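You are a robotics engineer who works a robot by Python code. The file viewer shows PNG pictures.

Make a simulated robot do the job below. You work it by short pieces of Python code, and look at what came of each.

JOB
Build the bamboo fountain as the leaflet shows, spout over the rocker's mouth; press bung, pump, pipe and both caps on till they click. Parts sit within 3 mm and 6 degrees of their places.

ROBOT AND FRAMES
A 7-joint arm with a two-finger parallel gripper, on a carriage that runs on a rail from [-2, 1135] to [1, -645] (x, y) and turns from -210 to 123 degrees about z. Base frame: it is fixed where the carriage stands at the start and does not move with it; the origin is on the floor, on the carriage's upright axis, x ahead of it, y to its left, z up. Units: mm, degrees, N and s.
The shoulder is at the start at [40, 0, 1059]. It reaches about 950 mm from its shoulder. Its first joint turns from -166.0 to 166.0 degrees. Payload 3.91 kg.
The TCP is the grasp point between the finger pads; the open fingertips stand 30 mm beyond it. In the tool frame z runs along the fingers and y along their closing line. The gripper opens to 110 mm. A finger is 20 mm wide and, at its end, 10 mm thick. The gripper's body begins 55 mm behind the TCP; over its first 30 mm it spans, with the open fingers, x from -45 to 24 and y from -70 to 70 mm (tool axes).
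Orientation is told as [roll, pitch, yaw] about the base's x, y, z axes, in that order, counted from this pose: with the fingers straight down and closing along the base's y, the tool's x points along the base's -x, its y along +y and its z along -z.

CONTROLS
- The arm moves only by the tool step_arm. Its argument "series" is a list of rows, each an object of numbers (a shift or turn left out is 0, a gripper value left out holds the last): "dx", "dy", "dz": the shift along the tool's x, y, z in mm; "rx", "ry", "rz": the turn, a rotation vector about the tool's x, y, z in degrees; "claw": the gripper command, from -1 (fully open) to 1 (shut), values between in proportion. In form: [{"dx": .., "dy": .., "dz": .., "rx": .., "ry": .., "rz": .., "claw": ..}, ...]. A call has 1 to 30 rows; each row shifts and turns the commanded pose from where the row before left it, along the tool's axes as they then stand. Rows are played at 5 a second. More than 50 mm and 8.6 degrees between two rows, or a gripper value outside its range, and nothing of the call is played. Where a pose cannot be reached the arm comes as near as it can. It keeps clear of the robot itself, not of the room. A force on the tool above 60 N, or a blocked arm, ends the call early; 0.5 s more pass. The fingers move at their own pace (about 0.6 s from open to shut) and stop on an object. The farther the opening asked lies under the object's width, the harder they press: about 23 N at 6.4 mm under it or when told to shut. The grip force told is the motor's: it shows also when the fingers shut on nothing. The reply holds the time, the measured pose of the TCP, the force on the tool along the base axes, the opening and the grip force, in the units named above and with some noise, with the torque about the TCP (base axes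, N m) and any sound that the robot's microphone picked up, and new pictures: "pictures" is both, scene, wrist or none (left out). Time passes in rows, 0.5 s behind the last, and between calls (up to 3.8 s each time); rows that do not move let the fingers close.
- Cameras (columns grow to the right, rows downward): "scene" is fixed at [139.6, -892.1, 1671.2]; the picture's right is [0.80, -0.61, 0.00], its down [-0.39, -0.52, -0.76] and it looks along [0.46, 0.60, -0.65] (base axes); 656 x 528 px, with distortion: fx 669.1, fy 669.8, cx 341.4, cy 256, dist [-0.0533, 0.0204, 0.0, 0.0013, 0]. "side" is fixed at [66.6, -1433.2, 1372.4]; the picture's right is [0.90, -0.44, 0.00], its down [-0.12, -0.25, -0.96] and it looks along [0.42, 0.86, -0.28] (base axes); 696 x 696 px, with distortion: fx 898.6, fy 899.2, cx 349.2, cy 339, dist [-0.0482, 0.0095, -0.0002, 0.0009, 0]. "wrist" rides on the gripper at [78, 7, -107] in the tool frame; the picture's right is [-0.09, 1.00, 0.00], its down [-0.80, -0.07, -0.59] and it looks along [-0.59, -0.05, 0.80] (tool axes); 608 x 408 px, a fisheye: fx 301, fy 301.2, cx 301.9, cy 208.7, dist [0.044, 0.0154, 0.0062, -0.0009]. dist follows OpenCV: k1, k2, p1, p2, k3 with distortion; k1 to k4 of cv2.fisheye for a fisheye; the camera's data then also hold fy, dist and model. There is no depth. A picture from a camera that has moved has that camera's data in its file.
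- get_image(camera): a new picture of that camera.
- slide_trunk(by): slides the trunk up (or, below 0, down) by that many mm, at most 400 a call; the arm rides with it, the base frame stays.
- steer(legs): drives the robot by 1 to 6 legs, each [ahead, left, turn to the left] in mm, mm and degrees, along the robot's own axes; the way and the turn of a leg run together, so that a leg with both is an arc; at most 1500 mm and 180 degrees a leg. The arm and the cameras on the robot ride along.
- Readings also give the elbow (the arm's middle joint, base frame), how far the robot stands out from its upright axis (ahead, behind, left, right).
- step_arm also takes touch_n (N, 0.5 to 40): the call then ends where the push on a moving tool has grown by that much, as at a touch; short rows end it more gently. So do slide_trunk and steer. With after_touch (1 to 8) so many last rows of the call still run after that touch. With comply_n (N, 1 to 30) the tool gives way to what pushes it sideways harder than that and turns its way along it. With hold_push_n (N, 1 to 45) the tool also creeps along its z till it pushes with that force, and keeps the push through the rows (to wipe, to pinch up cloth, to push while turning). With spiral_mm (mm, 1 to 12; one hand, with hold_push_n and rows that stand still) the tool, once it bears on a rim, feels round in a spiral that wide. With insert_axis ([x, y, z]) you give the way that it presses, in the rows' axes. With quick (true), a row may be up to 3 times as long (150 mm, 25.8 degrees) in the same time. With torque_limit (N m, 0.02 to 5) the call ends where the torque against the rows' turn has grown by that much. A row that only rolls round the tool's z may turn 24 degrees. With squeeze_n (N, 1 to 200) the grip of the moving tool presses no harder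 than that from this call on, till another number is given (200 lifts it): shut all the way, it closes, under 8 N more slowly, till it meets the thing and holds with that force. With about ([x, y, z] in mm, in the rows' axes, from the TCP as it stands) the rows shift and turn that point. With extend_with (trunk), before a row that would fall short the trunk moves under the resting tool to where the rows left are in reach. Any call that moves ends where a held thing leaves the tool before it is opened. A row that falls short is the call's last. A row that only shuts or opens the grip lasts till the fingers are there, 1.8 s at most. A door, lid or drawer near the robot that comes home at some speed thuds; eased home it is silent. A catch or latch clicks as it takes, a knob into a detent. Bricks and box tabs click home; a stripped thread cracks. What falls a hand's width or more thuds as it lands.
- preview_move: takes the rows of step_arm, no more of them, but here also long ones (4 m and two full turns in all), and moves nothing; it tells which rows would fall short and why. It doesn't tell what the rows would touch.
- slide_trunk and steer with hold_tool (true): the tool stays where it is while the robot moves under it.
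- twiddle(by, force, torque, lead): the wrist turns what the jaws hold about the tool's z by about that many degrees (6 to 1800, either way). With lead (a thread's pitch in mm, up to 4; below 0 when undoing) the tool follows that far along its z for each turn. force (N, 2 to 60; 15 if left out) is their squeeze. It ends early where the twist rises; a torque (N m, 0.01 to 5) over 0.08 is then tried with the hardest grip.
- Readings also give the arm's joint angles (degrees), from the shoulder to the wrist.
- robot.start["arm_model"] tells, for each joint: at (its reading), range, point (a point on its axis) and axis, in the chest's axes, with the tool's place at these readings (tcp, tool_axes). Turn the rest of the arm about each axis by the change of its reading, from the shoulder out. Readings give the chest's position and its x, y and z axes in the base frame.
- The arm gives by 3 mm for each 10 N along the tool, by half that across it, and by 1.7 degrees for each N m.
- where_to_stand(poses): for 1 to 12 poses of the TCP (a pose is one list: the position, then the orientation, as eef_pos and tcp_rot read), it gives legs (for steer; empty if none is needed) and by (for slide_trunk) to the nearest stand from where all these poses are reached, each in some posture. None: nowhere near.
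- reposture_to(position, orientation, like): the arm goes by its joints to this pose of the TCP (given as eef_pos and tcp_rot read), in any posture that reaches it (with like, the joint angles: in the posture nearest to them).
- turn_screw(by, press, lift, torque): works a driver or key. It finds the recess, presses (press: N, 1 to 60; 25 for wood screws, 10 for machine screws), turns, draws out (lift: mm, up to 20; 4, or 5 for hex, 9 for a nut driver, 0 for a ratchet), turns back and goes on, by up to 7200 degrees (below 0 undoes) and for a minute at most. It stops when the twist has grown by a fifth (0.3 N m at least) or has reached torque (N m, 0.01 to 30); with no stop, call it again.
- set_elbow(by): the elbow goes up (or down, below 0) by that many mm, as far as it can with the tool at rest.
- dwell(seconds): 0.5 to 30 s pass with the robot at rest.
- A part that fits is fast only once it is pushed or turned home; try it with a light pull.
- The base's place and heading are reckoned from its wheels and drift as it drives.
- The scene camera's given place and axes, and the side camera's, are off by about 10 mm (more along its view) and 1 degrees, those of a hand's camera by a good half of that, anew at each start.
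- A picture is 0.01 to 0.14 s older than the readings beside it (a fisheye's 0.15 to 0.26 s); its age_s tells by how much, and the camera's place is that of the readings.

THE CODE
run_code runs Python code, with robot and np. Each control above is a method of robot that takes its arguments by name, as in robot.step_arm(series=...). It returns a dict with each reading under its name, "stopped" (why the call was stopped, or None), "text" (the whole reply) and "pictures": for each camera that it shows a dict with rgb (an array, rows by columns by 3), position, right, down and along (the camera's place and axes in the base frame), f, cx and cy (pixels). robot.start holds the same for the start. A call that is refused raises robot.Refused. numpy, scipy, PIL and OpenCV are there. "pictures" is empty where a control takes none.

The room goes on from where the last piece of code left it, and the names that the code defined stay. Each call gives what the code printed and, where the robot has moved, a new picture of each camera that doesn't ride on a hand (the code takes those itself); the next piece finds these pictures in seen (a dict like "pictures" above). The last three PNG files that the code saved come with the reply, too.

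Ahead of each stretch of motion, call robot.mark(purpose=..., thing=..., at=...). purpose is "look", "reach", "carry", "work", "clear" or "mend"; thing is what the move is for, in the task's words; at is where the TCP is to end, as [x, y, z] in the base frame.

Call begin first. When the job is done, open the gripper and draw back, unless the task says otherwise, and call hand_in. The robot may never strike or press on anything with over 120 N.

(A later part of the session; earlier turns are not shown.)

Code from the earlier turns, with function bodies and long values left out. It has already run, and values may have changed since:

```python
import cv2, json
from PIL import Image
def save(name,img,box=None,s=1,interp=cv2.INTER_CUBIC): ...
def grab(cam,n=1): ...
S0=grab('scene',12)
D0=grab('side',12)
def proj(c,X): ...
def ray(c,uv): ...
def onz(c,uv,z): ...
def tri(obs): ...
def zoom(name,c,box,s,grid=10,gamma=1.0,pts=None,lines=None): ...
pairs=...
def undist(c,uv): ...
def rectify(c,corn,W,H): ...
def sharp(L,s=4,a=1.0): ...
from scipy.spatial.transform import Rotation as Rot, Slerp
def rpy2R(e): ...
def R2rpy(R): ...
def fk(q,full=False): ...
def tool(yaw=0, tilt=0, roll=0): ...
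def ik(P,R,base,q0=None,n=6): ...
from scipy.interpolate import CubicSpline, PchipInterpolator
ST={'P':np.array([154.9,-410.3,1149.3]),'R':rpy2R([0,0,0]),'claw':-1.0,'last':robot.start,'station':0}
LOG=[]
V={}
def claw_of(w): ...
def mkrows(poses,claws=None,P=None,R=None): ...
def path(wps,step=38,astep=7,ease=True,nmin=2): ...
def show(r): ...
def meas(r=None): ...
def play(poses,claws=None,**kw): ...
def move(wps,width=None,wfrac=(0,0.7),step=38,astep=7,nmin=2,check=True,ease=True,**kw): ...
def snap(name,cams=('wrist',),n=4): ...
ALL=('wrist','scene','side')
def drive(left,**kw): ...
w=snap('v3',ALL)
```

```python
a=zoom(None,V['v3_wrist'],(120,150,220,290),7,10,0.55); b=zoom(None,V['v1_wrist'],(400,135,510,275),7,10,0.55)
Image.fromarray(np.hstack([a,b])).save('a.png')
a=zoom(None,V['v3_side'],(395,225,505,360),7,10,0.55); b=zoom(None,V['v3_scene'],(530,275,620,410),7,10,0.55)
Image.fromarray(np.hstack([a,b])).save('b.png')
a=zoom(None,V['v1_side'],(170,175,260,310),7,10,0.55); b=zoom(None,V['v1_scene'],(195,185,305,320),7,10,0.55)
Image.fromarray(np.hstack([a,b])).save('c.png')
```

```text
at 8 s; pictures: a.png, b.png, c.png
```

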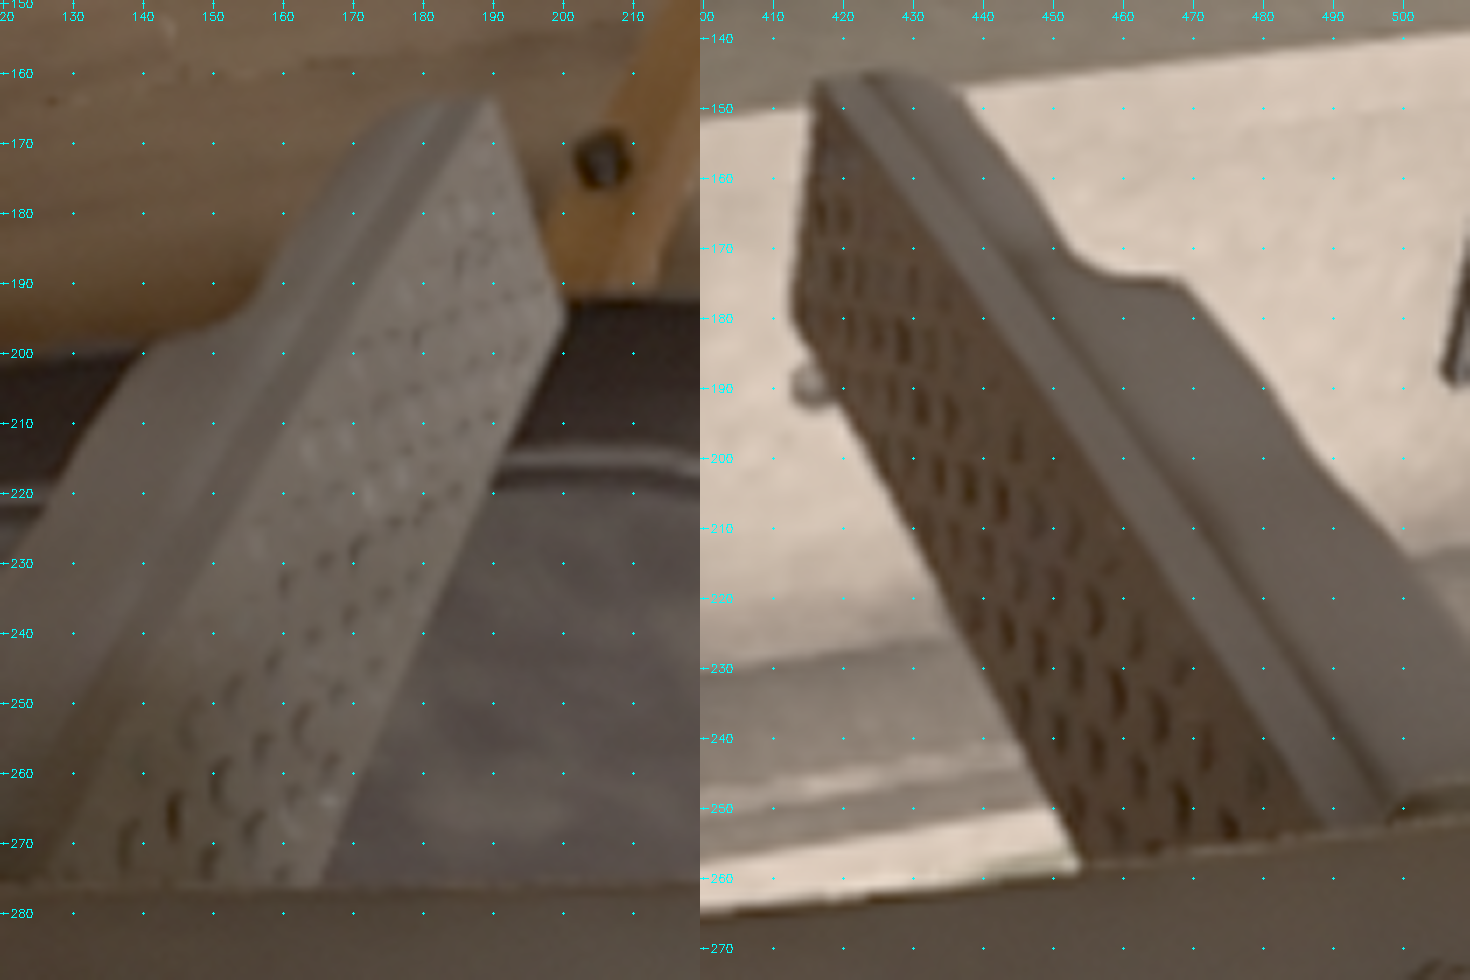

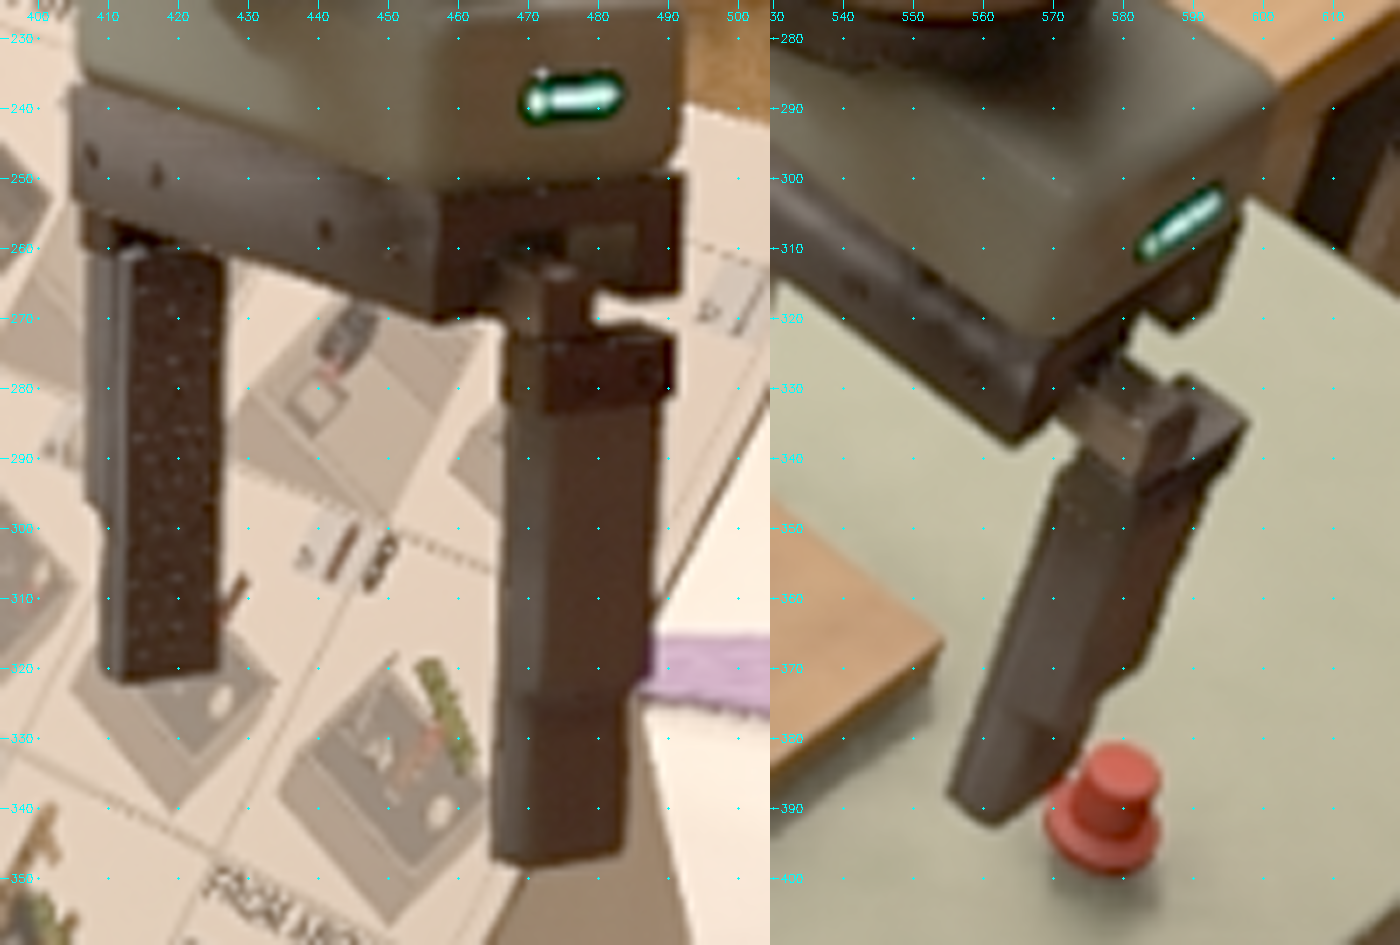

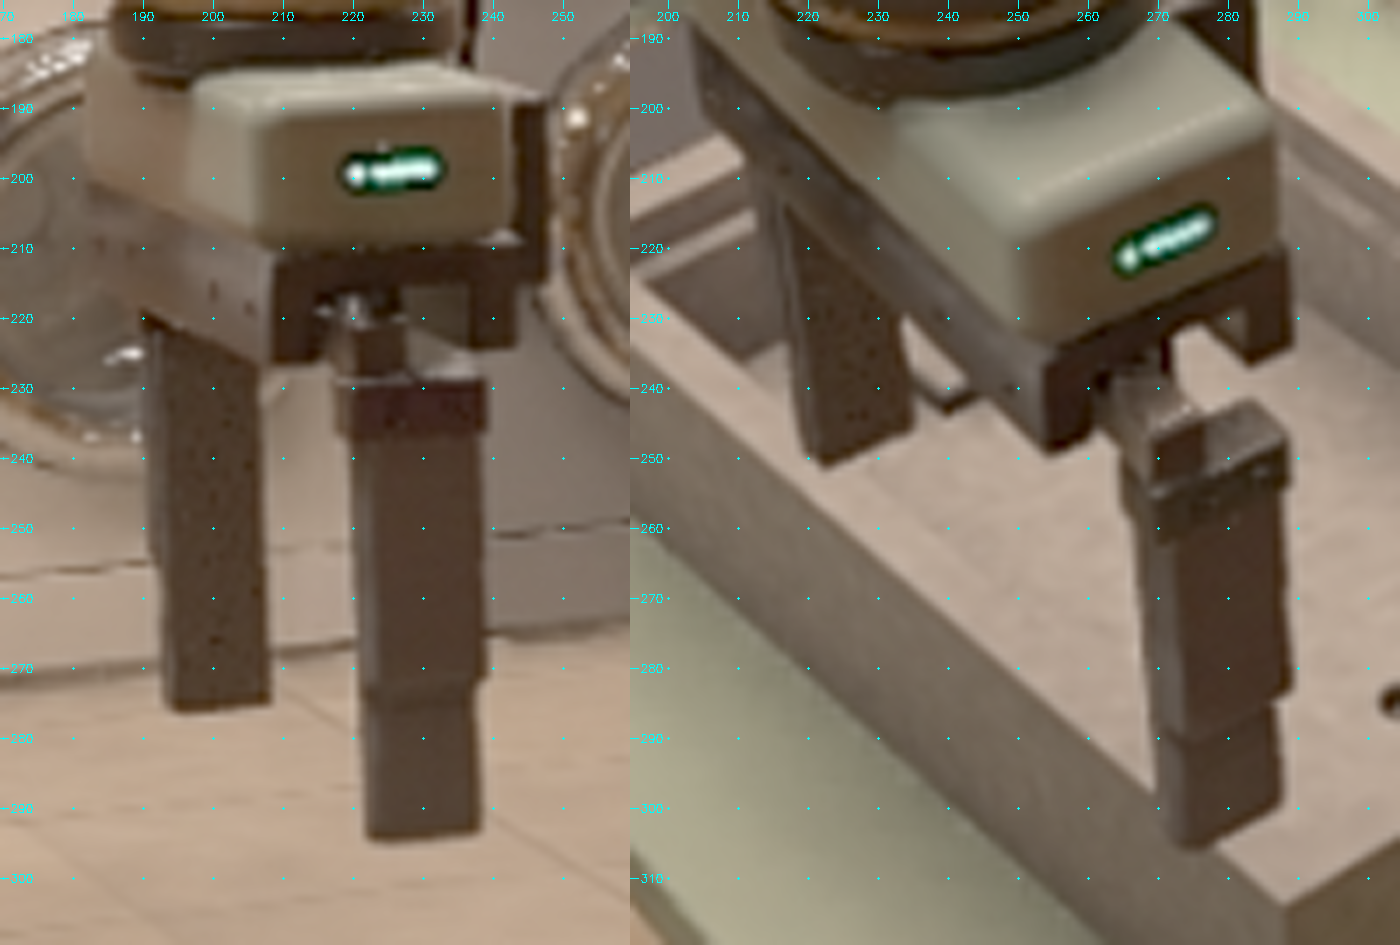

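```python
prm={}; pri={}
def addp(n,v,s,force=False):
    if n not in prm or force: prm[n]=float(v); pri[n]=(float(v),float(s))
def add6(n,sp,sr):
    for k in 'xyz': addp(n+'.'+k,0,sp)
    for k in 'abc': addp(n+'.'+k,0,sr)
def rv(a,b,c):
    v=np.radians([a,b,c]); th=np.linalg.norm(v)
    if th<1e-12: return np.eye(3)
    k=v/th; K=np.array([[0,-k[2],k[1]],[k[2],0,-k[0]],[-k[1],k[0],0]]); return np.eye(3)+np.sin(th)*K+(1-np.cos(th))*K@K
def Rz(a): return rv(0,0,a)
def g6(p,n): return np.array([p[n+'.x'],p[n+'.y'],p[n+'.z']]),rv(p[n+'.a'],p[n+'.b'],p[n+'.c'])
def camR(c): return np.array([c['right'],c['down'],c['along']]).T
HE_R=Rot.from_matrix([V[f'v{i}_wrist']['meas'][1].T@camR(V[f'v{i}_wrist']) for i in range(4)]).mean().as_matrix()
HE_t=np.array([77.8,6.9,-107.0]); print(HE_R.T, [ (V[f'v{i}_wrist']['meas'][1].T@(V[f'v{i}_wrist']['position']-V[f'v{i}_wrist']['meas'][0])) for i in range(4)])
add6('scene',10,1); add6('side',10,1); add6('he',5,.6)
STC={0:np.array([0,0,0.]),1:np.array([0,-520,0.])}
def addst(i,c,fixed=False):
    STC[i]=np.array(c,float); e=1e-3 if fixed else 1
    addp(f'st{i}.x',0,1.5*e);addp(f'st{i}.y',0,5*e);addp(f'st{i}.c',0,.2*e);addp(f'st{i}.z',0,.3*e)
addst(0,[0,0,0]); addst(1,[0,-520,0],True)
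NOM={}
def nom(k):
    if k not in NOM:
        w=V[k+'_wrist']; R1=Rot.from_matrix(camR(w)@HE_R.T).as_matrix(); p2,R2=w['meas']
        R=Rot.from_matrix([R1,R2]).mean().as_matrix(); p1=w['position']-R1@HE_t
        NOM[k]=((p1+p2)/2,R,w['station']); add6(k,.6,.07)
    return NOM[k]
def st2w(p,s,P,R):
    Q=Rz(p[f'st{s}.c']); return Q@(P-STC[s])+STC[s]+np.array([p[f'st{s}.x'],p[f'st{s}.y'],p[f'st{s}.z']]),Q@R
def w2st(P,R,s=None):
    s=ST['station'] if s is None else s; p=prm
    Q=Rz(p[f'st{s}.c']); return Q.T@(np.array(P,float)-STC[s]-np.array([p[f'st{s}.x'],p[f'st{s}.y'],p[f'st{s}.z']]))+STC[s],Q.T@R
def tpose(p,k):
    P,R,s=nom(k); t,Q=g6(p,k); return st2w(p,s,P+t,Q@R)
def cam(p,v):
    c=V[v]; k,n=v.rsplit('_',1); o={a:c[a] for a in('f','fy','cx','cy','dist','model','rgb')}
    if n=='wrist':
        P,R=tpose(p,k); t,Q=g6(p,'he'); pos=P+R@(HE_t+t); M=R@Q@HE_R
    else:
        t,Q=g6(p,n); pos=c['position']+t; M=Q@camR(c)
    o.update(position=pos,right=M[:,0],down=M[:,1],along=M[:,2]); return o
for i in range(4): nom(f'v{i}')
V['v0_scene']['rgb']=S0['rgb']; V['v0_side']['rgb']=D0['rgb']
OBS=[] # (view,name,uv,sigma)
for k,(a,b) in pairs.items():
    if k in('bas_in_right',): continue
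    OBS+= [('v0_scene',k,a,.5),('v0_side',k,b,.5)]
def W(v,d):
    for k,uv in d.items(): OBS.append((v+'_wrist',k,((uv[0]-1)/3,(uv[1]-1)/3),.6))
W('v1',dict(bas_near_top=(1116,467),bas_near_bot=(1087,404),bas_left_top=(1743,398),bas_left_bot=(1656,346),brd_near=(466,406),brd_hole=(556,461),stone_top=(1042,682),cap1_top=(660,316),cap2_top=(859,536),ring=(1709,723),sock2=(1744,639),sock1=(1796,633),gr_TL=(951,301),gr_TR=(787,321),gr_BL=(941,241),gr_BR=(790,260)))
W('v2',dict(bas_near_top=(377,94),ring=(1524,530),sock2=(1536,376),sock1=(1627,378),deck_far=(1622,571),bas_in_far=(1314,430),bas_floor_far=(1253,367),pipe_top=(101,796),cap2_top=(258,268),brd_hole=(29,229)))
W('v3',dict(bung_top=(954,645),pipe_top=(1226,750),pump_t1=(996,414),pump_t2=(926,446),pump_t3=(879,346),pump_t4=(955,310),brd_right=(1058,637),stone_top=(1610,356),cap2_top=(1499,128),bas_near_top=(1796,54),bas_near_bot=(1679,38),bas_right_top=(1703,498),bas_right_bot=(1620,435)))
for k,(a,b) in pairs.items():
    X=tri([(S0,a),(D0,b)])[0]
    for j,c in enumerate('xyz'): addp('P'+k+'.'+c,X[j],100)
TP={'fRn':(10,55,30),'fRf':(-10,55,30),'fLn':(10,-55,30),'fLf':(-10,-55,30)}
OBS+=[('v1_wrist','fRn',(416.3,146.3),.8),('v1_wrist','fRf',(412.5,180.5),.8),('v1_wrist','fLn',(190,163.3),.8),('v1_wrist','fLf',(200.7,195.5),.8),
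('v3_side','fRn',(412.3,322.3),.6),('v3_side','fRf',(425.8,320.3),.6),('v1_side','fRn',(194.7,276.3),.6),('v1_side','fRf',(208.3,275),.6),('v1_scene','fRn',(222.3,251.2),.6),('v1_scene','fRf',(235.2,245.7),.6),('v3_side','fLn',(464.8,347.3),.6),('v3_scene','fLn',(555,388),.6)]
for c,x in zip('xyz',(5,-70,-90)): addp('led.'+c,x,50)
def led(v,uv):
    im=V[v]['rgb'].mean(2); u,w=int(round(uv[0])),int(round(uv[1])); s=im[w-2:w+3,u-2:u+2]; s=np.maximum(s-s.max()*.5,0)
    return (u-2+(s.sum(0)*np.arange(4)).sum()/s.sum(),w-2+(s.sum(1)*np.arange(5)).sum()/s.sum())
OBS+=[('v1_side','led',(220.4,199.4),.3),('v1_scene','led',(265.7,221.2),.3),('v3_side','led',(471.3,239.1),.3),('v3_scene','led',(583.7,309.6),.3),('v0_scene','led',(32.3,380.0),.4)]
def ptres(p,cams,obs):
    out=[]
    for v,k,uv,s in obs:
        if k in TP or k=='led':
            P,R=tpose(p,v.rsplit('_',1)[0]); X=P+R@np.array(TP[k] if k in TP else [p['led.'+c] for c in 'xyz'])
        else: X=[p['P'+k+'.'+c] for c in 'xyz']
        out.append((proj(cams[v],X)[0]-uv)/s)
    return np.concatenate(out) if out else np.zeros(0)
def solve(fun,names,nfev=15,fs=1.5):
    x0=np.array([prm[n] for n in names]); mu=np.array([pri[n][0] for n in names]); sg=np.array([pri[n][1] for n in names])
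    def f(x):
        p=dict(prm); p.update(zip(names,x)); return fun(p)
    x=x0.copy()
    for it in range(nfev):
        r=f(x); J=np.stack([(f(x+1e-3*e)-r)/1e-3 for e in np.eye(len(x))],1)
        dx=np.zeros(len(x))
        for j in range(6):
            w=1/(1+((r+J@dx)/fs)**2) if (it>0 or j>0) else 1/np.sqrt(1+(r/fs)**2)
            H=J.T@(J*w[:,None])+np.diag(1/sg**2); dx=-np.linalg.solve(H,J.T@(w*r)+(x-mu)/sg**2)
        x+=dx
        if np.abs(dx).max()<0.01: break
    prm.update(zip(names,map(float,x))); ST['sd']=dict(zip(names,np.sqrt(np.diag(np.linalg.inv(H))))); return f(x)
def pp(pre): 
    for q in pre.split(): print(q,' '.join(f"{k[len(q):].lstrip('.')}={v:.2f}"+(f"({ST['sd'][k]:.2f})" if k in ST['sd'] else '') for k,v in prm.items() if k.startswith(q+'.')))
def fun(p):
    cams={v:cam(p,v) for v in {o[0] for o in OBS}}
    z=lambda k:p['P'+k+'.z']
    ex=[z('bas_near_top')-z('bas_left_top'),z('bas_near_top')-z('bas_far_top'),z('bas_near_top')-z('bas_right_top'),z('deck_left')-z('deck_far'),z('brd_near')-z('brd_right'),z('bas_near_bot')-z('bas_left_bot'),z('bas_near_bot')-z('bas_right_bot')]
    return np.r_[ptres(p,cams,OBS),np.array(ex)/.5]
r=solve(fun,list(prm),6)
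print(np.sqrt(np.mean(r**2))); pp('scene side he st0 led v0 v1 v2 v3')
for i,o in enumerate(OBS):
    if np.abs(r[2*i:2*i+2]).max()>2: print(o,r[2*i:2*i+2]*o[3])
for k in pairs: print(k,np.array([prm['P'+k+'.'+c] for c in 'xyz']).round(1))
```

```text
[[-0.09  1.   -0.  ]
 [-0.8  -0.07 -0.59]
 [-0.59 -0.05  0.8 ]] [array([  77.7 ,    6.21, -108.21]), array([  76.3 ,    7.31, -106.41]), array([  77.58,    6.62, -104.68]), array([  78.51,    7.78, -106.71])]
0.9083348817101998
scene x=-0.39(1.93) y=12.81(1.83) z=-11.30(2.00) a=-0.57(0.12) b=-0.24(0.13) c=0.13(0.13)
side x=-5.44(2.77) y=-9.74(2.48) z=6.41(2.46) a=-0.27(0.11) b=0.04(0.12) c=-0.62(0.13)
he x=-5.45(0.56) y=0.11(0.57) z=7.76(0.63) a=0.21(0.12) b=-0.14(0.16) c=0.08(0.12)
st0 x=-1.25(1.07) y=-0.19(1.50) c=0.01(0.10) z=0.05(0.29)
led x=7.27(0.65) y=-56.78(0.75) z=-87.67(0.56)
v0 x=-0.39(0.55) y=0.15(0.56) z=0.14(0.57) a=-0.00(0.07) b=-0.01(0.07) c=-0.01(0.07)
v1 x=0.69(0.44) y=0.51(0.50) z=-0.09(0.46) a=0.05(0.06) b=0.01(0.06) c=0.03(0.06)
v2 x=-0.50(0.55) y=-0.66(0.56) z=0.14(0.56) a=-0.06(0.06) b=0.04(0.07) c=0.00(0.06)
v3 x=0.21(0.57) y=-0.01(0.59) z=-0.16(0.53) a=0.02(0.06) b=-0.04(0.06) c=-0.02(0.06)
('v0_scene', 'stone_top', (371.5, 301.3), 0.5) [0.04 1.37]
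('v0_scene', 'gr_TR', (301.3, 396.3), 0.5) [0.68 1.79]
('v0_scene', 'gr_BR', (294.0, 421.0), 0.5) [0.9  1.09]
('v1_wrist', 'cap2_top', (286.0, 178.33333333333334), 0.6) [-0.07  1.31]
('v2_wrist', 'cap2_top', (85.66666666666667, 89.0), 0.6) [-4.95 -0.75]
('v3_wrist', 'pump_t1', (331.6666666666667, 137.66666666666666), 0.6) [-0.06  1.49]
('v3_wrist', 'pump_t4', (318.0, 103.0), 0.6) [-0.37  2.27]
('v1_wrist', 'fRn', (416.3, 146.3), 0.8) [-3.69 -1.05]
('v1_wrist', 'fRf', (412.5, 180.5), 0.8) [-3.83 -0.18]
('v3_side', 'fRf', (425.8, 320.3), 0.6) [ 1.31 -0.1 ]
('v3_scene', 'fLn', (555, 388), 0.6) [-1.33 -0.77]
bas_near_top [ 512.4 -262.   918.5]
bas_near_bot [ 512.8 -262.1  850.3]
bas_left_top [483.8  55.8 918.5]
bas_left_bot [483.7  56.  850.2]
bas_far_top [683.3  75.5 918.5]
bas_right_top [ 710.9 -244.4  918.6]
bas_right_bot [ 710.3 -244.4  850.3]
bas_in_left [500.5  42.4 918.5]
bas_in_far [670.5  59.9 917.5]
bas_in_right [ 682.2 -235.3  931.7]
bas_floor_far [665.4  53.6 860.9]
brd_near [ 475.8 -553.8  863.6]
brd_right [ 806.6 -553.2  863.6]
brd_hole [ 510.5 -514.4  864.6]
deck_left [486.6 281.8 877.1]
deck_far [775.  284.1 877.2]
deck_right [774.4 114.7 877.4]
deck_near [485.9 111.7 878.7]
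post_top [ 843.6  226.3 1046.2]
ring [741.2 200.2 884.6]
sock1 [656.5 227.1 895.3]
sock2 [656.3 174.3 895.9]
sockP [519.6 196.4 893.5]
pipe_top [ 761.6 -508.1  995.6]
bung_top [ 796.4 -605.2  877.2]
stone_top [ 658.6 -287.6  875.9]
cap1_top [ 448.8 -448.9  863.7]
cap2_top [ 560.8 -373.4  879.5]
pump_t1 [ 676.9 -581.7  885.6]
pump_t2 [ 686.2 -610.9  886.3]
pump_t3 [ 643.4 -625.5  885.8]
pump_t4 [ 633.2 -595.7  885.6]
pump_b3 [ 643.1 -625.5  849.1]
pump_b4 [ 634.3 -595.5  848.4]
pump_nip [ 666.9 -630.8  870.5]
gr_TL [ 446.9 -323.7  893.7]
gr_TR [ 449.8 -388.5  891.5]
gr_BR [ 434.7 -390.1  848.7]
gr_BL [ 432.1 -324.8  849.7]
gr_h1 [ 425.6 -344.8  879.9]
gr_h2 [ 426.6 -367.7  881.7]
leaf_TL [ 933.6   99.6 1112.1]
leaf_TR [ 924.4 -323.2 1114.2]
rock_end [ 665.7 -529.8  880.8]
tab_left [433.3 449.3 843.1]
at 8 s; pictures: none, as the robot has not moved
```

```python
from scipy.ndimage import map_coordinates, gaussian_filter
# ---- curve primitives, in an object's own frame
def seg(a,b,trim=1.5,n=None): return ('seg',np.array(a,float),np.array(b,float),trim)
def rect(cx,cy,a,b,z,which='0123',trim=1.5):
    c=[(cx-a,cy-b,z),(cx+a,cy-b,z),(cx+a,cy+b,z),(cx-a,cy+b,z)]  # 0: -y side,1:+x,2:+y,3:-x
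    return [seg(c[int(i)],c[(int(i)+1)%4],trim) for i in which]
def verts(cx,cy,a,b,z0,z1,trim=1.5): return [seg((cx+i*a,cy+j*b,z0),(cx+i*a,cy+j*b,z1),trim) for i in(-1,1) for j in(-1,1)]
def circ(c,r,ax=(0,0,1)): return ('circ',np.array(c,float),r,np.array(ax,float))
def cyl(a,b,r): return [('sil',np.array(a,float),np.array(b,float),r,s) for s in(-1,1)]
def box(x0,x1,y0,y1,z0,z1): return ('box',np.array([x0,y0,z0],float),np.array([x1,y1,z1],float))
def cbox(cx,cy,a,b,z0,z1): return box(cx-a,cx+a,cy-b,cy+b,z0,z1)
def ocyl(c,r,h0,h1,ax=2): return ('cyl',np.array(c,float),r,h0,h1,ax)
def walls(cx,cy,a,b,ai,bi,z0,z1): return [box(cx-a,cx-ai,cy-b,cy+b,z0,z1),box(cx+ai,cx+a,cy-b,cy+b,z0,z1),box(cx-a,cx+a,cy-b,cy-bi,z0,z1),box(cx-a,cx+a,cy+bi,cy+b,z0,z1)]
def cpts(cv,t,eye):
    if cv[0]=='seg':
        a,b=cv[1],cv[2]; return a+(b-a)*t[:,None]
    if cv[0]=='circ':
        ax=cv[3]; u=np.array([1.,0,0]) if abs(ax[0])<.9 else np.array([0,1.,0]); u=u-ax*(u@ax); u/=np.linalg.norm(u); v=np.cross(ax,u)
        return cv[1]+cv[2]*(np.cos(2*np.pi*t)[:,None]*u+np.sin(2*np.pi*t)[:,None]*v)
    a,b,r,s=cv[1:]; ax=(b-a)/np.linalg.norm(b-a); d=eye-a; d=d-ax*(d@ax); D=np.linalg.norm(d); d=d/D; n=np.cross(ax,d)
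    o=r*(r/D*d+s*np.sqrt(1-(r/D)**2)*n); return a+o+(b-a)*t[:,None]
def hit(oc,eye,X,sh=.35):
    d=X-eye; L=np.linalg.norm(d,axis=1); d=d/L[:,None]; d=np.where(np.abs(d)<1e-9,1e-9,d)
    if oc[0]=='box':
        t0=(oc[1]+sh-eye)/d; t1=(oc[2]-sh-eye)/d; a=np.minimum(t0,t1).max(1); b=np.maximum(t0,t1).min(1)
    else:
        _,c,r,h0,h1,ax=oc; o=[i for i in range(3) if i!=ax]; e=eye[o]-c[o]; dd=d[:,o]
        A=(dd**2).sum(1); B=dd@e; C=e@e-(r-sh)**2; Dq=B*B-A*C; s=np.sqrt(np.maximum(Dq,0))
        t0=(h0+sh-eye[ax])/d[:,ax]; t1=(h1-sh-eye[ax])/d[:,ax]
        a=np.maximum((-B-s)/A,np.minimum(t0,t1)); b=np.minimum((-B+s)/A,np.maximum(t0,t1)); b=np.where(Dq>0,b,-1)
    return (a<b)&(a<L)&(b>0)
SHAPE={}; POSE={}   # POSE[name](p,key)->(P,R) or None
class NS:
    def __init__(s,p,n): s.__dict__['p']=p; s.__dict__['n']=n
    def __getattr__(s,k): return s.p[s.n+'.'+k]
def defp(n,**kw):
    for k,(v,s) in kw.items(): addp(n+'.'+k,v,s,True)
def flat(n,z=lambda p:p['tab.z']): return lambda p,k:(np.array([p[n+'.x'],p[n+'.y'],z(p)]),Rz(p[n+'.c']))
defp('tab',z=(850,5))
defp('bas',x=(597.5,5),y=(-93.5,5),c=(5.1,2),a=(100,3),b=(160,3),h=(68.4,3),ai=(86,3),bi=(146,3),al=(80,3),bl=(140,3),hl=(54,5),hf=(10.5,3),fx=(0,3),fy=(110,5),fa=(22,3),fb=(27,3),fai=(19,3),fbi=(24,3),fh=(16,3),dx=(0,5),dy=(-95,10),dr=(7,3))
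def basin(p):
    o=NS(p,'bas'); C={}
    C['top']=rect(0,0,o.a,o.b,o.h); C['vert']=verts(0,0,o.a,o.b,0,o.h); C['bot']=rect(0,0,o.a,o.b,0)
    C['in']=rect(0,0,o.ai,o.bi,o.h); C['ledge']=rect(0,0,o.al,o.bl,o.hl); C['ledge2']=rect(0,0,o.ai,o.bi,o.hl); C['floor']=rect(0,0,o.al,o.bl,o.hf)
    C['fo']=rect(o.fx,o.fy,o.fa,o.fb,o.fh); C['fi']=rect(o.fx,o.fy,o.fai,o.fbi,o.fh); C['fo0']=rect(o.fx,o.fy,o.fa,o.fb,o.hf); C['fi0']=rect(o.fx,o.fy,o.fai,o.fbi,o.hf)
    C['drain']=[circ((o.dx,o.dy,o.hf),o.dr)]
    return C,walls(0,0,o.a,o.b,o.ai,o.bi,0,o.h)+walls(0,0,o.a,o.b,o.al,o.bl,0,o.hl)+[cbox(0,0,o.a,o.b,0,o.hf)]+walls(o.fx,o.fy,o.fa,o.fb,o.fai,o.fbi,0,o.fh)
SHAPE['bas']=basin; POSE['bas']=flat('bas')
defp('brd',x=(641,5),y=(-443,8),c=(0,2),a=(165,3),b=(110,5),h=(14,3))
def board(p):
    o=NS(p,'brd'); return {'top':rect(0,0,o.a,o.b,o.h)},[cbox(0,0,o.a,o.b,0,o.h)]
SHAPE['brd']=board; POSE['brd']=flat('brd')
# deck: own frame as in the basin (y long, +y = post end), z=0 at its top
defp('deck',x=(630.4,5),y=(198,5),c=(90.5,2),z=(27.3,3),a=(85,3),b=(145,3),t=(10,3),py=(110,4),pa=(22,3),pai=(18.5,3),ph=(16,3),pr=(10,3),gy=(45,8),ga=(26,5),gb=(21,5),ux=(26.5,3),uy=(-26,3),ua=(11,3),ub=(14,3),uai=(7.5,3),ubi=(10.5,3),uh=(18,3),ry=(-111,4),rr=(25,4),rri=(21,4),rh=(6,3))
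def deck(p):
    o=NS(p,'deck'); C={}
    C['top']=rect(0,0,o.a,o.b,0); C['bot']=rect(0,0,o.a,o.b,-o.t)
    C['po']=rect(0,o.py,o.pa,o.pa,o.ph); C['pi']=rect(0,o.py,o.pai,o.pai,o.ph); C['hole']=[circ((0,o.py,0),o.pr)]
    C['g']=rect(0,o.gy,o.ga,o.gb,0); C['uo']=[];C['ui']=[]; oc=walls(0,o.py,o.pa,o.pa,o.pai,o.pai,0,o.ph)
    for s in(-1,1):
        C['uo']+=rect(s*o.ux,o.uy,o.ua,o.ub,o.uh); C['ui']+=rect(s*o.ux,o.uy,o.uai,o.ubi,o.uh); oc+=walls(s*o.ux,o.uy,o.ua,o.ub,o.uai,o.ubi,0,o.uh)
    C['ro']=[circ((0,o.ry,o.rh),o.rr)]; C['ri']=[circ((0,o.ry,o.rh),o.rri)]
    return C,oc+[cbox(0,0,o.a,o.b,-o.t,0)]
SHAPE['deck']=deck; POSE['deck']=flat('deck',lambda p:p['tab.z']+p['deck.z'])
defp('fin',g=(0.8,1.5),w=(10,.5),l=(30,.3))
def fingers(p,gw):
    o=NS(p,'fin'); C={'tip':[],'far':[],'near':[]}; oc=[]
    for s in(-1,1):
        y=s*(gw/2+o.g)
        C['tip'].append(seg((-o.w,y,o.l),(o.w,y,o.l),2.5)); C['far'].append(seg((-o.w,y,o.l),(-o.w,y,-25),3)); C['near'].append(seg((o.w,y,o.l),(o.w,y,-25),3))
    return C,oc
def gripocc(gw,m=1.2):
    oc=[box(-45,26,-72,72,-90,-53)]
    for s in(-1,1):
        y=sorted([s*(gw/2-m+.8),s*(gw/2+11+m)]); oc.append(box(-10-m,10+m,y[0],y[1],-55,30+m))
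        y=sorted([s*(gw/2+1),s*(gw/2+18+m)]); oc.append(box(-12-m,12+m,y[0],y[1],-55,8))
    return oc
def shape(p,n,k): return fingers(p,V[k+'_wrist']['gw']) if n=='fin' else SHAPE[n](p)
POSE['fin']=lambda p,k:tpose(p,k)
def visible(p,v,n,Xw,c):
    k,cn=v.rsplit('_',1); bad=np.zeros(len(Xw),bool)
    for m in POSE:
        ps=POSE[m](p,k)
        if ps is None: continue
        P,R=ps; eye=R.T@(c['position']-P); X=(Xw-P)@R
        if m=='fin':
            if n=='fin': continue
            ocs=gripocc(V[k+'_wrist']['gw'],0.3 if HELD.get(k)==n else 1.2)+([box(-45,45,-72,72,-260,-55),box(0,100,-25,35,-150,-85)] if cn!='wrist' else [])
        else: ocs=SHAPE[m](p)[1]
        for oc in ocs: bad|=hit(oc,eye,X,.35 if m==n else -.3)
    return ~bad
HELD={}
def samples(v,n,groups=None,sp=3.):
    p=prm; k=v.rsplit('_',1)[0]; c=cam(p,v); ps=POSE[n](p,k)
    if ps is None: return []
    P,R=ps; C=shape(p,n,k)[0]; eye=R.T@(c['position']-P); out=[]; H,Wd=c['rgb'].shape[:2]
    for g,cs in C.items():
        if groups and g not in groups: continue
        for i,cv in enumerate(cs):
            tt=np.linspace(0,1,12); X=cpts(cv,tt,eye); Lp=np.linalg.norm(np.diff(proj(c,X@R.T+P),axis=0),axis=1).sum(); Lm=np.linalg.norm(np.diff(X,axis=0),axis=1).sum()
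            tr=0 if cv[0]=='circ' else max((cv[3] if cv[0]=='seg' else 1)/Lm,1.5/max(Lp,1))
            if tr>.45: continue
            N=int(np.clip(Lp*(1-2*tr)/sp,2 if cv[0]!='circ' else 10,45)); t=tr+(1-2*tr)*(np.arange(N)+.5)/N
            Xw=cpts(cv,t,eye)@R.T+P; uv=proj(c,Xw); u2=proj(c,cpts(cv,t+1e-3,eye)@R.T+P); tg=u2-uv; tg/=np.linalg.norm(tg,axis=1)[:,None]+1e-12
            ok=(uv[:,0]>4)&(uv[:,0]<Wd-5)&(uv[:,1]>4)&(uv[:,1]<H-5)&(((Xw-c['position'])@c['along'])>10)
            if v.endswith('wrist'): ok&=uv[:,1]<np.interp(uv[:,0],[0,80,170,300,450,530,608],[272,272,272,268,254,245,245])
            if ok.any(): ok&=visible(p,v,n,Xw,c)
            if ok.any(): out.append(dict(v=v,n=n,g=g,i=i,t=t[ok],uv=uv[ok],tg=tg[ok]))
    return out
def findedges(S,w=2.,thr=4.):
    out=[]
    for s in S:
        img=V[s['v']]['rgb']; nr=s['tg'][:,::-1]*[1,-1]; d=np.arange(-w-1.5,w+1.51,.25)
        pr=0
        for a in(-1,0,1):
            q=s['uv'][:,None]+a*s['tg'][:,None]+d[None,:,None]*nr[:,None]
            pr=pr+np.stack([map_coordinates(img[...,ch],[q[...,1],q[...,0]],order=1,mode='nearest') for ch in range(3)],-1)/3
        G=np.linalg.norm(gaussian_filter(pr,(0,1.6,0),order=(0,1,0),mode='nearest'),axis=2)*4/np.sqrt(3)
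        pk=(G[:,1:-1]>G[:,:-2])&(G[:,1:-1]>=G[:,2:])&(np.abs(d[1:-1])<=w)&(G[:,1:-1]>thr)
        sc=np.where(pk,np.sqrt(G[:,1:-1])*np.exp(-.5*(d[1:-1]/(w*.8))**2),0); j=sc.argmax(1); ok=sc.max(1)>0; I=np.arange(len(j))
        a,b,c=G[I,j],G[I,j+1],G[I,j+2]; off=d[j+1]+.25*.5*(a-c)/np.minimum(a-2*b+c,-1e-9)
        if ok.any():
            e=dict(s); e.update(t=s['t'][ok],nr=nr[ok],tgt=(s['uv']+off[:,None]*nr)[ok],wt=np.clip(b[ok]/12,.4,1)/np.sqrt(max(1,ok.sum()/8))); out.append(e)
    return out
def edgeres(p,E,sig=.35):
    cams={}; sh={}; ps={}; by={}
    for j,e in enumerate(E): by.setdefault(e['v'],[]).append(j)
    out=[None]*len(E)
    for v,js in by.items():
        c=cam(p,v); k=v.rsplit('_',1)[0]; XX=[]
        for j in js:
            e=E[j]; n=e['n']; key=(n,k) if n=='fin' else n
            if key not in sh: sh[key]=shape(p,n,k)[0]
            if (n,k) not in ps: ps[n,k]=POSE[n](p,k)
            P,R=ps[n,k]; XX.append(cpts(sh[key][e['g']][e['i']],e['t'],R.T@(c['position']-P))@R.T+P)
        uv=proj(c,np.concatenate(XX)); o=0
        for j in js:
            e=E[j]; m=len(e['t']); out[j]=((uv[o:o+m]-e['tgt'])*e['nr']).sum(1)*e['wt']/sig; o+=m
    return np.concatenate(out) if out else np.zeros(0)
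def overlay(v,objs,bx,s,name=None,gamma=.75,grid=0,groups=None):
    im=zoom(None,V[v],bx,s,grid,gamma)
    for n in objs:
        for e in samples(v,n,groups,sp=1.5):
            for u,w in e['uv']: cv2.circle(im,(int(round(((u-bx[0]+.5)*s-.5)*4)),int(round(((w-bx[1]+.5)*s-.5)*4))),4,(0,255,60) if n!='fin' else (255,0,255),-1,cv2.LINE_AA,2)
    if name: Image.fromarray(im).save(name)
    return im
def names(s): 
    out=[]
    for q in s.split(): out+=[k for k in prm if k==q or k.startswith(q+'.')]
    return out
overlay('v2_wrist',['bas','brd','deck','fin'],(0,0,608,290),3,'a.png')
overlay('v0_scene',['bas','brd','deck'],(120,120,400,390),5,'b.png')
```

```text
at 8 s; pictures: a.png, b.png
```

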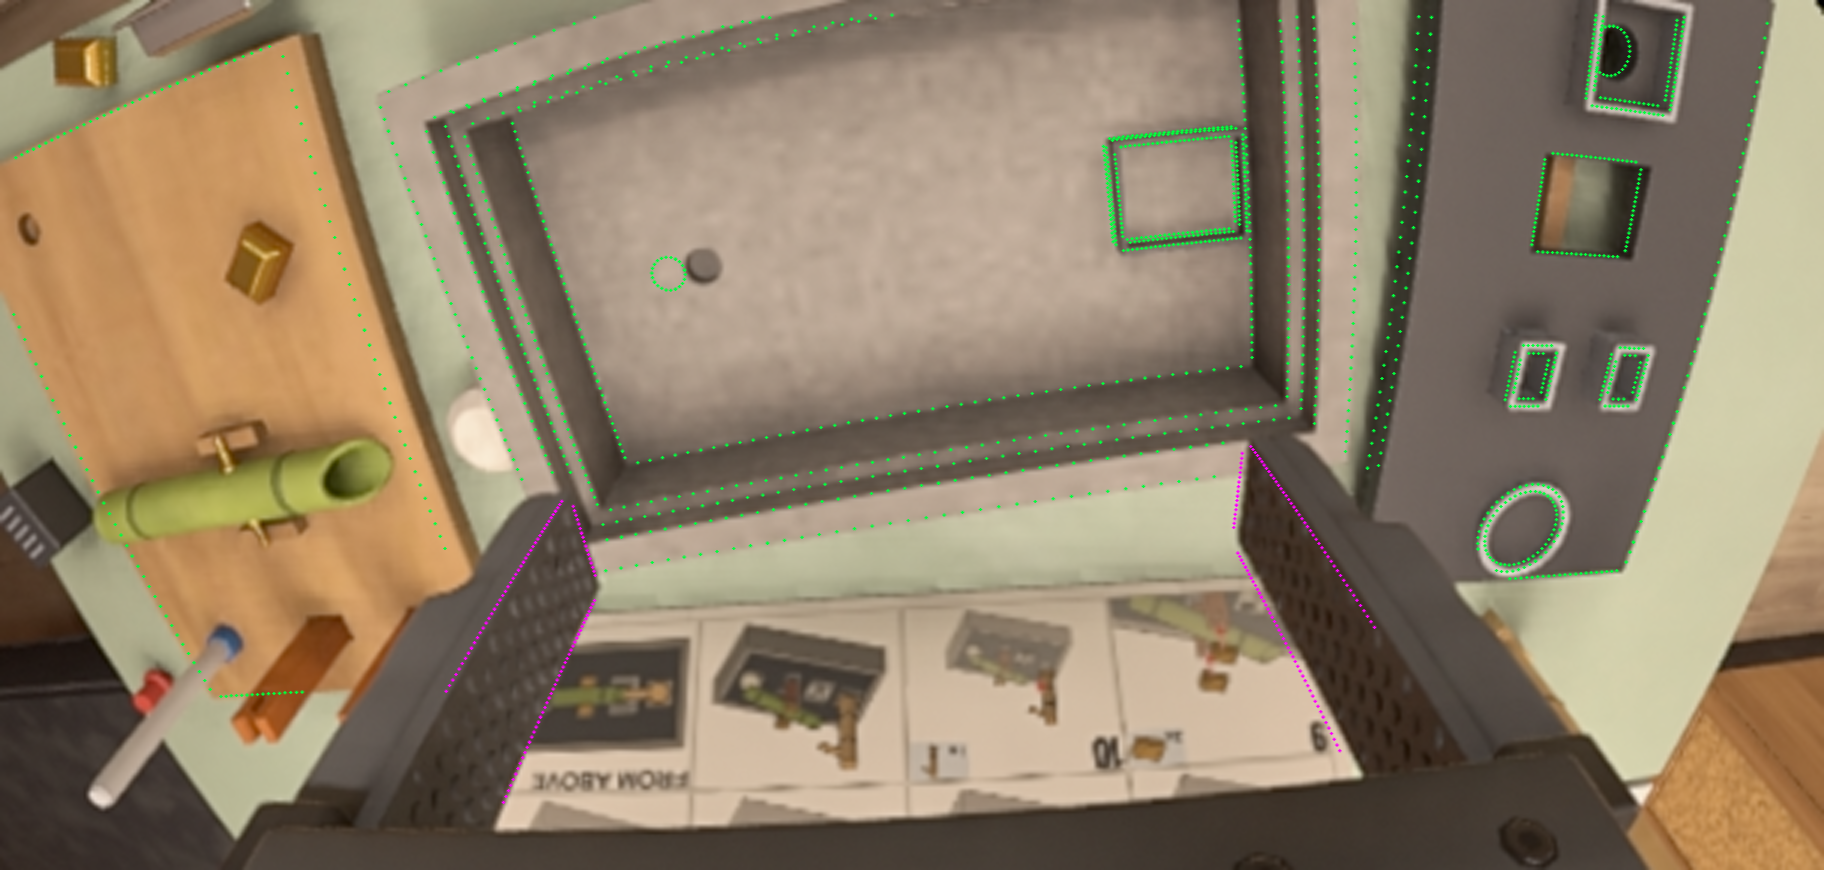

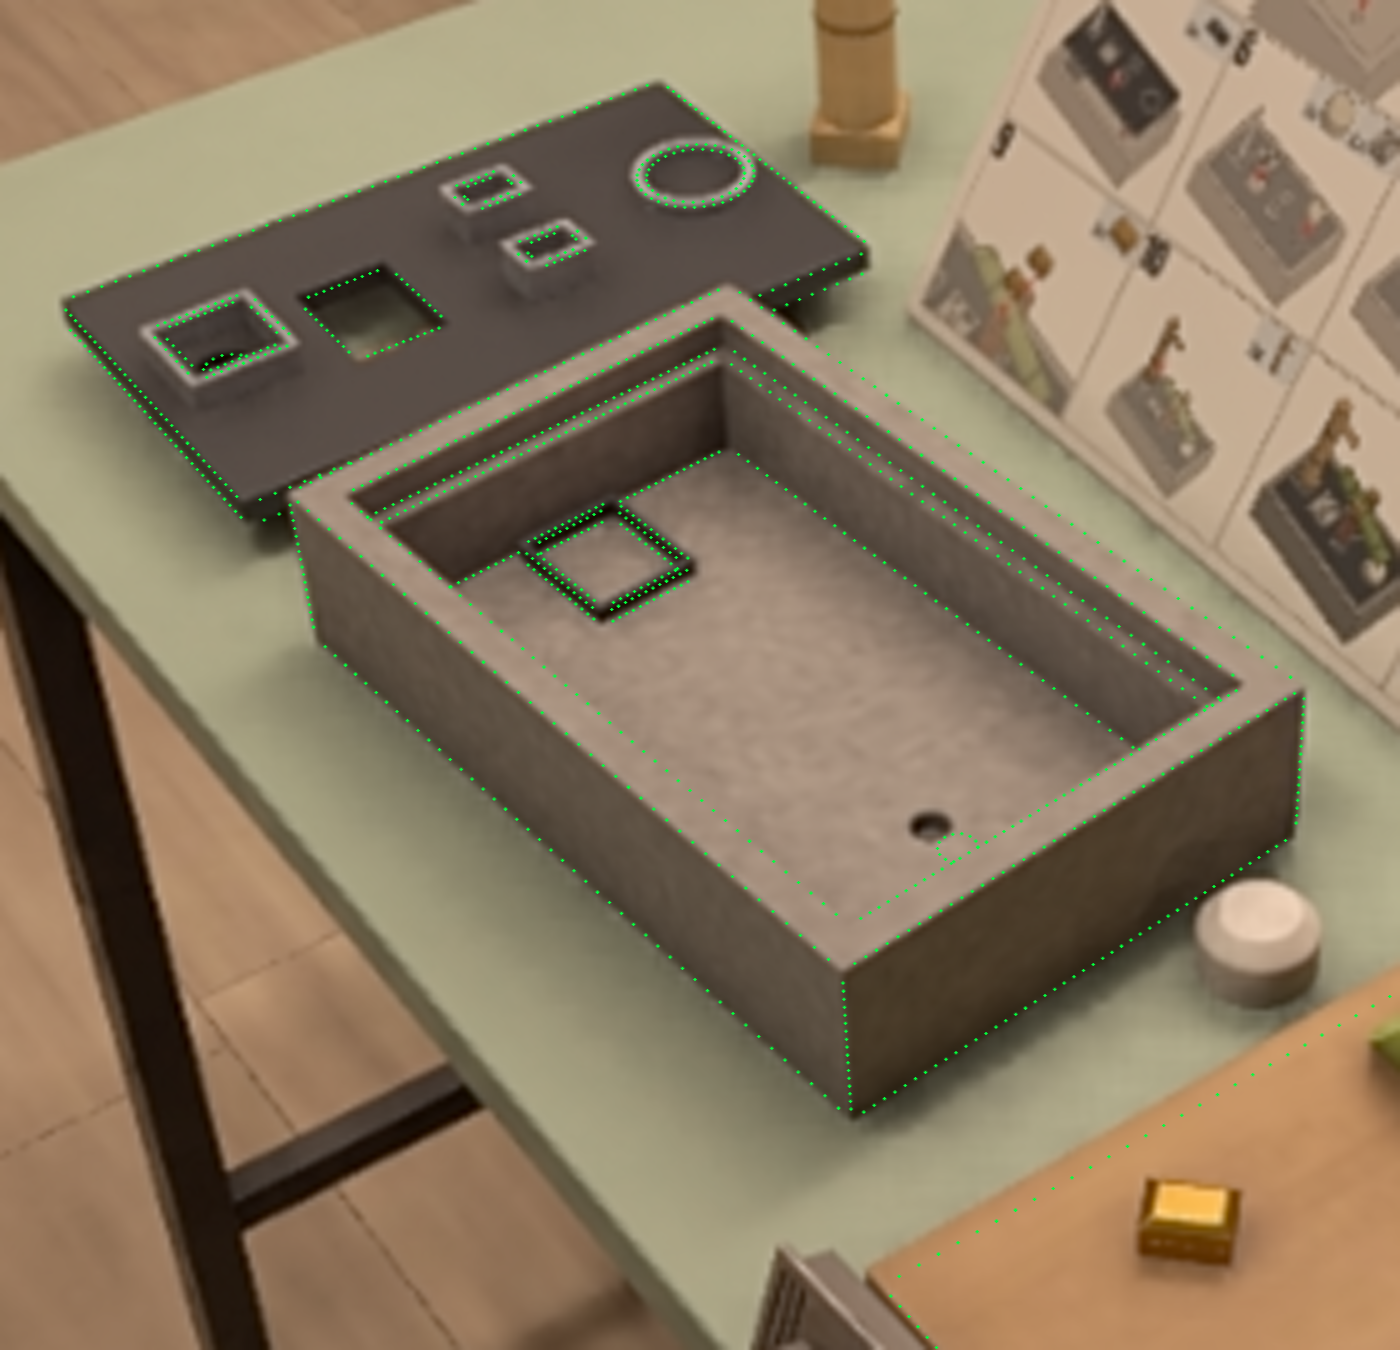

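```python
defp('brd',y=(-438.5,4),b=(115,3)); defp('bas',dy=(-80,4),fy=(111,3),al=(81,3),bl=(141,3),ai=(85.5,3),bi=(145.5,3))
defp('deck',pa=(23,3),pai=(19,3),ga=(27,3),ua=(11.5,3),ub=(15,3),rr=(25.5,3),rri=(21.5,3),y=(199,4),a=(84.5,3),b=(144.5,3))
def pose6(n,R00=np.eye(3)): return lambda p,k:(np.array([p[n+'.x'],p[n+'.y'],p[n+'.z']]),rv(p[n+'.a'],p[n+'.b'],p[n+'.c'])@R00)
defp('bung',x=(796.4,3),y=(-605.2,3),c=(0,.01),h=(27.5,3),r=(7,2),fr=(11,2),f0=(8,2),f1=(11,2),sr=(6.5,1))
def bung(p):
    o=NS(p,'bung')
    return {'top':[circ((0,0,o.h),o.r)],'knob':cyl((0,0,o.f1+1),(0,0,o.h),o.r),'fl':[circ((0,0,o.f1),o.fr),circ((0,0,o.f0),o.fr)],'stem':cyl((0,0,0),(0,0,o.f0),o.sr)+[circ((0,0,0),o.sr)]},[ocyl((0,0,0),o.r,o.f1,o.h),ocyl((0,0,0),o.fr,o.f0,o.f1),ocyl((0,0,0),o.sr,0,o.f0)]
SHAPE['bung']=bung; POSE['bung']=flat('bung')
# pump own frame: z along outlet (0 at its foot), -x = grille, y = length
defp('pump',x=(655,3),y=(-588.5,3),c=(18.5,4),a=(18,2),b=(22.5,2),h=(31,2),nr=(4,1),nh=(13,3),nx=(0,1),ny=(0,1))
def pump(p):
    o=NS(p,'pump')
    return {'top':rect(0,0,o.a,o.b,o.h,trim=3),'bot':rect(0,0,o.a,o.b,0,trim=3),'vert':verts(0,0,o.a,o.b,0,o.h,3),'nip':cyl((o.nx,o.ny,o.h),(o.nx,o.ny,o.h+o.nh),o.nr)+[circ((o.nx,o.ny,o.h+o.nh),o.nr)]},[cbox(0,0,o.a,o.b,0,o.h),ocyl((o.nx,o.ny,0),o.nr,o.h,o.h+o.nh)]
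RP=np.array([[0,0,-1.],[1,0,0],[0,-1,0]]).T
print(np.linalg.det(RP))
SHAPE['pump']=pump; POSE['pump']=lambda p,k:(np.array([p['pump.x'],p['pump.y'],p['tab.z']+p['pump.a']]),Rz(p['pump.c'])@RP)
defp('pipe',x=(761.6,3),y=(-508.1,3),c=(0,.01),h=(145,4),r=(6,1.5),cr=(8.5,2),ch=(21,4))
def pipe(p):
    o=NS(p,'pipe')
    return {'side':cyl((0,0,o.ch+2),(0,0,o.h-5),o.r),'top':[circ((0,0,o.h),o.r-2)],'col':cyl((0,0,0),(0,0,o.ch),o.cr)+[circ((0,0,o.ch),o.cr)]},[ocyl((0,0,0),o.r,0,o.h-3),ocyl((0,0,0),o.cr,0,o.ch)]
SHAPE['pipe']=pipe; POSE['pipe']=flat('pipe')
USE={'v0_scene':'bas brd deck bung pump pipe','v0_side':'bas brd deck bung pump pipe','v1_wrist':'bas brd deck fin','v2_wrist':'bas brd deck fin pipe','v3_wrist':'bas brd fin bung pump pipe','v1_side':'fin','v1_scene':'fin','v3_side':'fin','v3_scene':'fin','v2_side':'fin','v2_scene':'fin'}
GR={'bas':['top','vert','in','ledge','floor','fo','fi','fi0','fo0','drain']}
def gather(use,w):
    E=[]
    for v,s in use.items():
        for n in s.split():
            g=GR.get(n)
            if ':' in n: n,g=n.split(':'); g=g.split(',')
            if n=='fin' and g is None and not v.endswith('wrist'): g=['tip']
            E+=findedges(samples(v,n,g),w)
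    return E
LEDO=[o for o in OBS if o[1]=='led']
def fit(use,nm,ws=(2.5,1.5,1.0),obs=(),nfev=3):
    nm=names(nm)
    for w in ws:
        E=gather(use,w)
        def fun(p):
            r=edgeres(p,E)
            if obs: r=np.r_[r,ptres(p,{v:cam(p,v) for v in {o[0] for o in obs}},obs)]
            return r
        r=solve(fun,nm,nfev); print('w',w,'n',len(r),'mad',np.round(np.median(np.abs(r)),2))
    ST['E']=E; return E
import time; t0=time.time()
keep=[o for o in OBS if o[1] in('leaf_TL','leaf_TR','post_top')]
E=fit(USE,'scene side he st0 led fin v0 v1 v2 v3 tab bas brd deck bung pump pipe Pleaf_TL Pleaf_TR Ppost_top',ws=(2.5,1.5),obs=LEDO+keep,nfev=2)
print(time.time()-t0)
pp('scene side he st0 led fin v0 v1 v2 v3 tab bas brd deck bung pump pipe')
overlay('v2_wrist',['bas','brd','deck','fin','pipe'],(0,0,608,290),3,'a.png')
a=overlay('v0_scene',['brd','bung','pump','pipe'],(480,290,600,470),5); b=overlay('v0_side',['brd','bung','pump','pipe'],(445,355,585,535),5);c=overlay('v3_wrist',['brd','bung','pump','pipe'],(280,85,425,265),5)
Image.fromarray(np.hstack([a,b,c])).save('b.png')
```

```text
1.0
w 2.5 n 4320 mad 0.25
w 1.5 n 4316 mad 0.21
13.802249193191528
scene x=-1.21(1.17) y=10.14(1.08) z=-6.65(1.16) a=-0.49(0.03) b=-0.10(0.04) c=0.16(0.08)
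side x=-5.65(1.78) y=-14.06(1.68) z=7.37(0.96) a=-0.15(0.03) b=0.10(0.03) c=-0.52(0.08)
he x=-4.96(0.21) y=-1.22(0.17) z=5.85(0.46) a=0.02(0.04) b=-0.03(0.05) c=-0.07(0.06)
st0 x=-1.91(0.87) y=1.26(1.16) c=-0.05(0.07) z=0.11(0.28)
led x=7.59(0.46) y=-57.41(0.46) z=-89.79(0.50)
fin g=1.75(0.15) w=9.94(0.04) l=29.98(0.30)
v0 x=-0.73(0.52) y=0.25(0.53) z=0.23(0.54) a=-0.01(0.07) b=-0.02(0.07) c=-0.01(0.07)
v1 x=1.24(0.39) y=0.83(0.44) z=-0.07(0.36) a=0.06(0.04) b=0.09(0.05) c=0.02(0.05)
v2 x=-0.82(0.49) y=-1.06(0.49) z=0.27(0.38) a=-0.02(0.04) b=-0.02(0.05) c=0.03(0.05)
v3 x=0.41(0.53) y=-0.09(0.55) z=-0.42(0.40) a=0.04(0.04) b=-0.03(0.05) c=-0.04(0.06)
tab z=849.08(0.69)
bas x=595.85(0.81) y=-92.39(0.95) c=5.06(0.08) a=100.43(0.17) b=160.91(0.27) h=71.78(0.29) ai=85.66(0.16) bi=145.95(0.25) al=79.11(0.16) bl=139.77(0.24) hl=56.19(0.34) hf=14.45(0.31) fx=-1.19(0.11) fy=110.73(0.20) fa=21.87(0.09) fb=26.93(0.10) fai=20.56(0.09) fbi=23.92(0.10) fh=20.92(0.33) dx=-0.20(0.20) dy=-80.59(0.25) dr=7.35(0.14)
brd x=640.18(0.63) y=-438.20(0.61) c=0.11(0.09) a=165.98(0.28) b=115.80(0.20) h=15.57(0.23)
deck x=629.02(1.14) y=201.93(1.37) c=90.17(0.10) z=30.47(0.39) a=84.77(0.20) b=145.05(0.28) t=10.72(0.29) py=110.81(0.27) pa=23.96(0.11) pai=20.34(0.11) ph=14.73(0.14) pr=11.43(0.17) gy=45.07(0.20) ga=28.82(0.15) gb=20.89(0.12) ux=26.21(0.11) uy=-25.48(0.18) ua=11.91(0.12) ub=16.01(0.13) uai=7.92(0.15) ubi=12.04(0.14) uh=18.25(0.13) ry=-110.95(0.30) rr=26.05(0.19) rri=21.31(0.18) rh=6.91(0.21)
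bung x=796.99(0.71) y=-605.23(0.63) c=-0.00(0.01) h=28.70(0.27) r=7.63(0.11) fr=11.83(0.10) f0=11.09(0.29) f1=11.23(0.28) sr=6.19(0.24)
pump x=654.38(0.60) y=-588.07(0.57) c=18.03(0.26) a=18.88(0.10) b=23.11(0.09) h=31.44(0.15) nr=4.68(0.13) nh=13.88(0.18) nx=0.08(0.30) ny=0.04(0.26)
pipe x=761.12(0.65) y=-508.69(0.61) c=-0.00(0.01) h=148.96(0.35) r=6.81(0.06) cr=9.78(0.12) ch=25.90(0.30)
at 8 s; pictures: a.png
```

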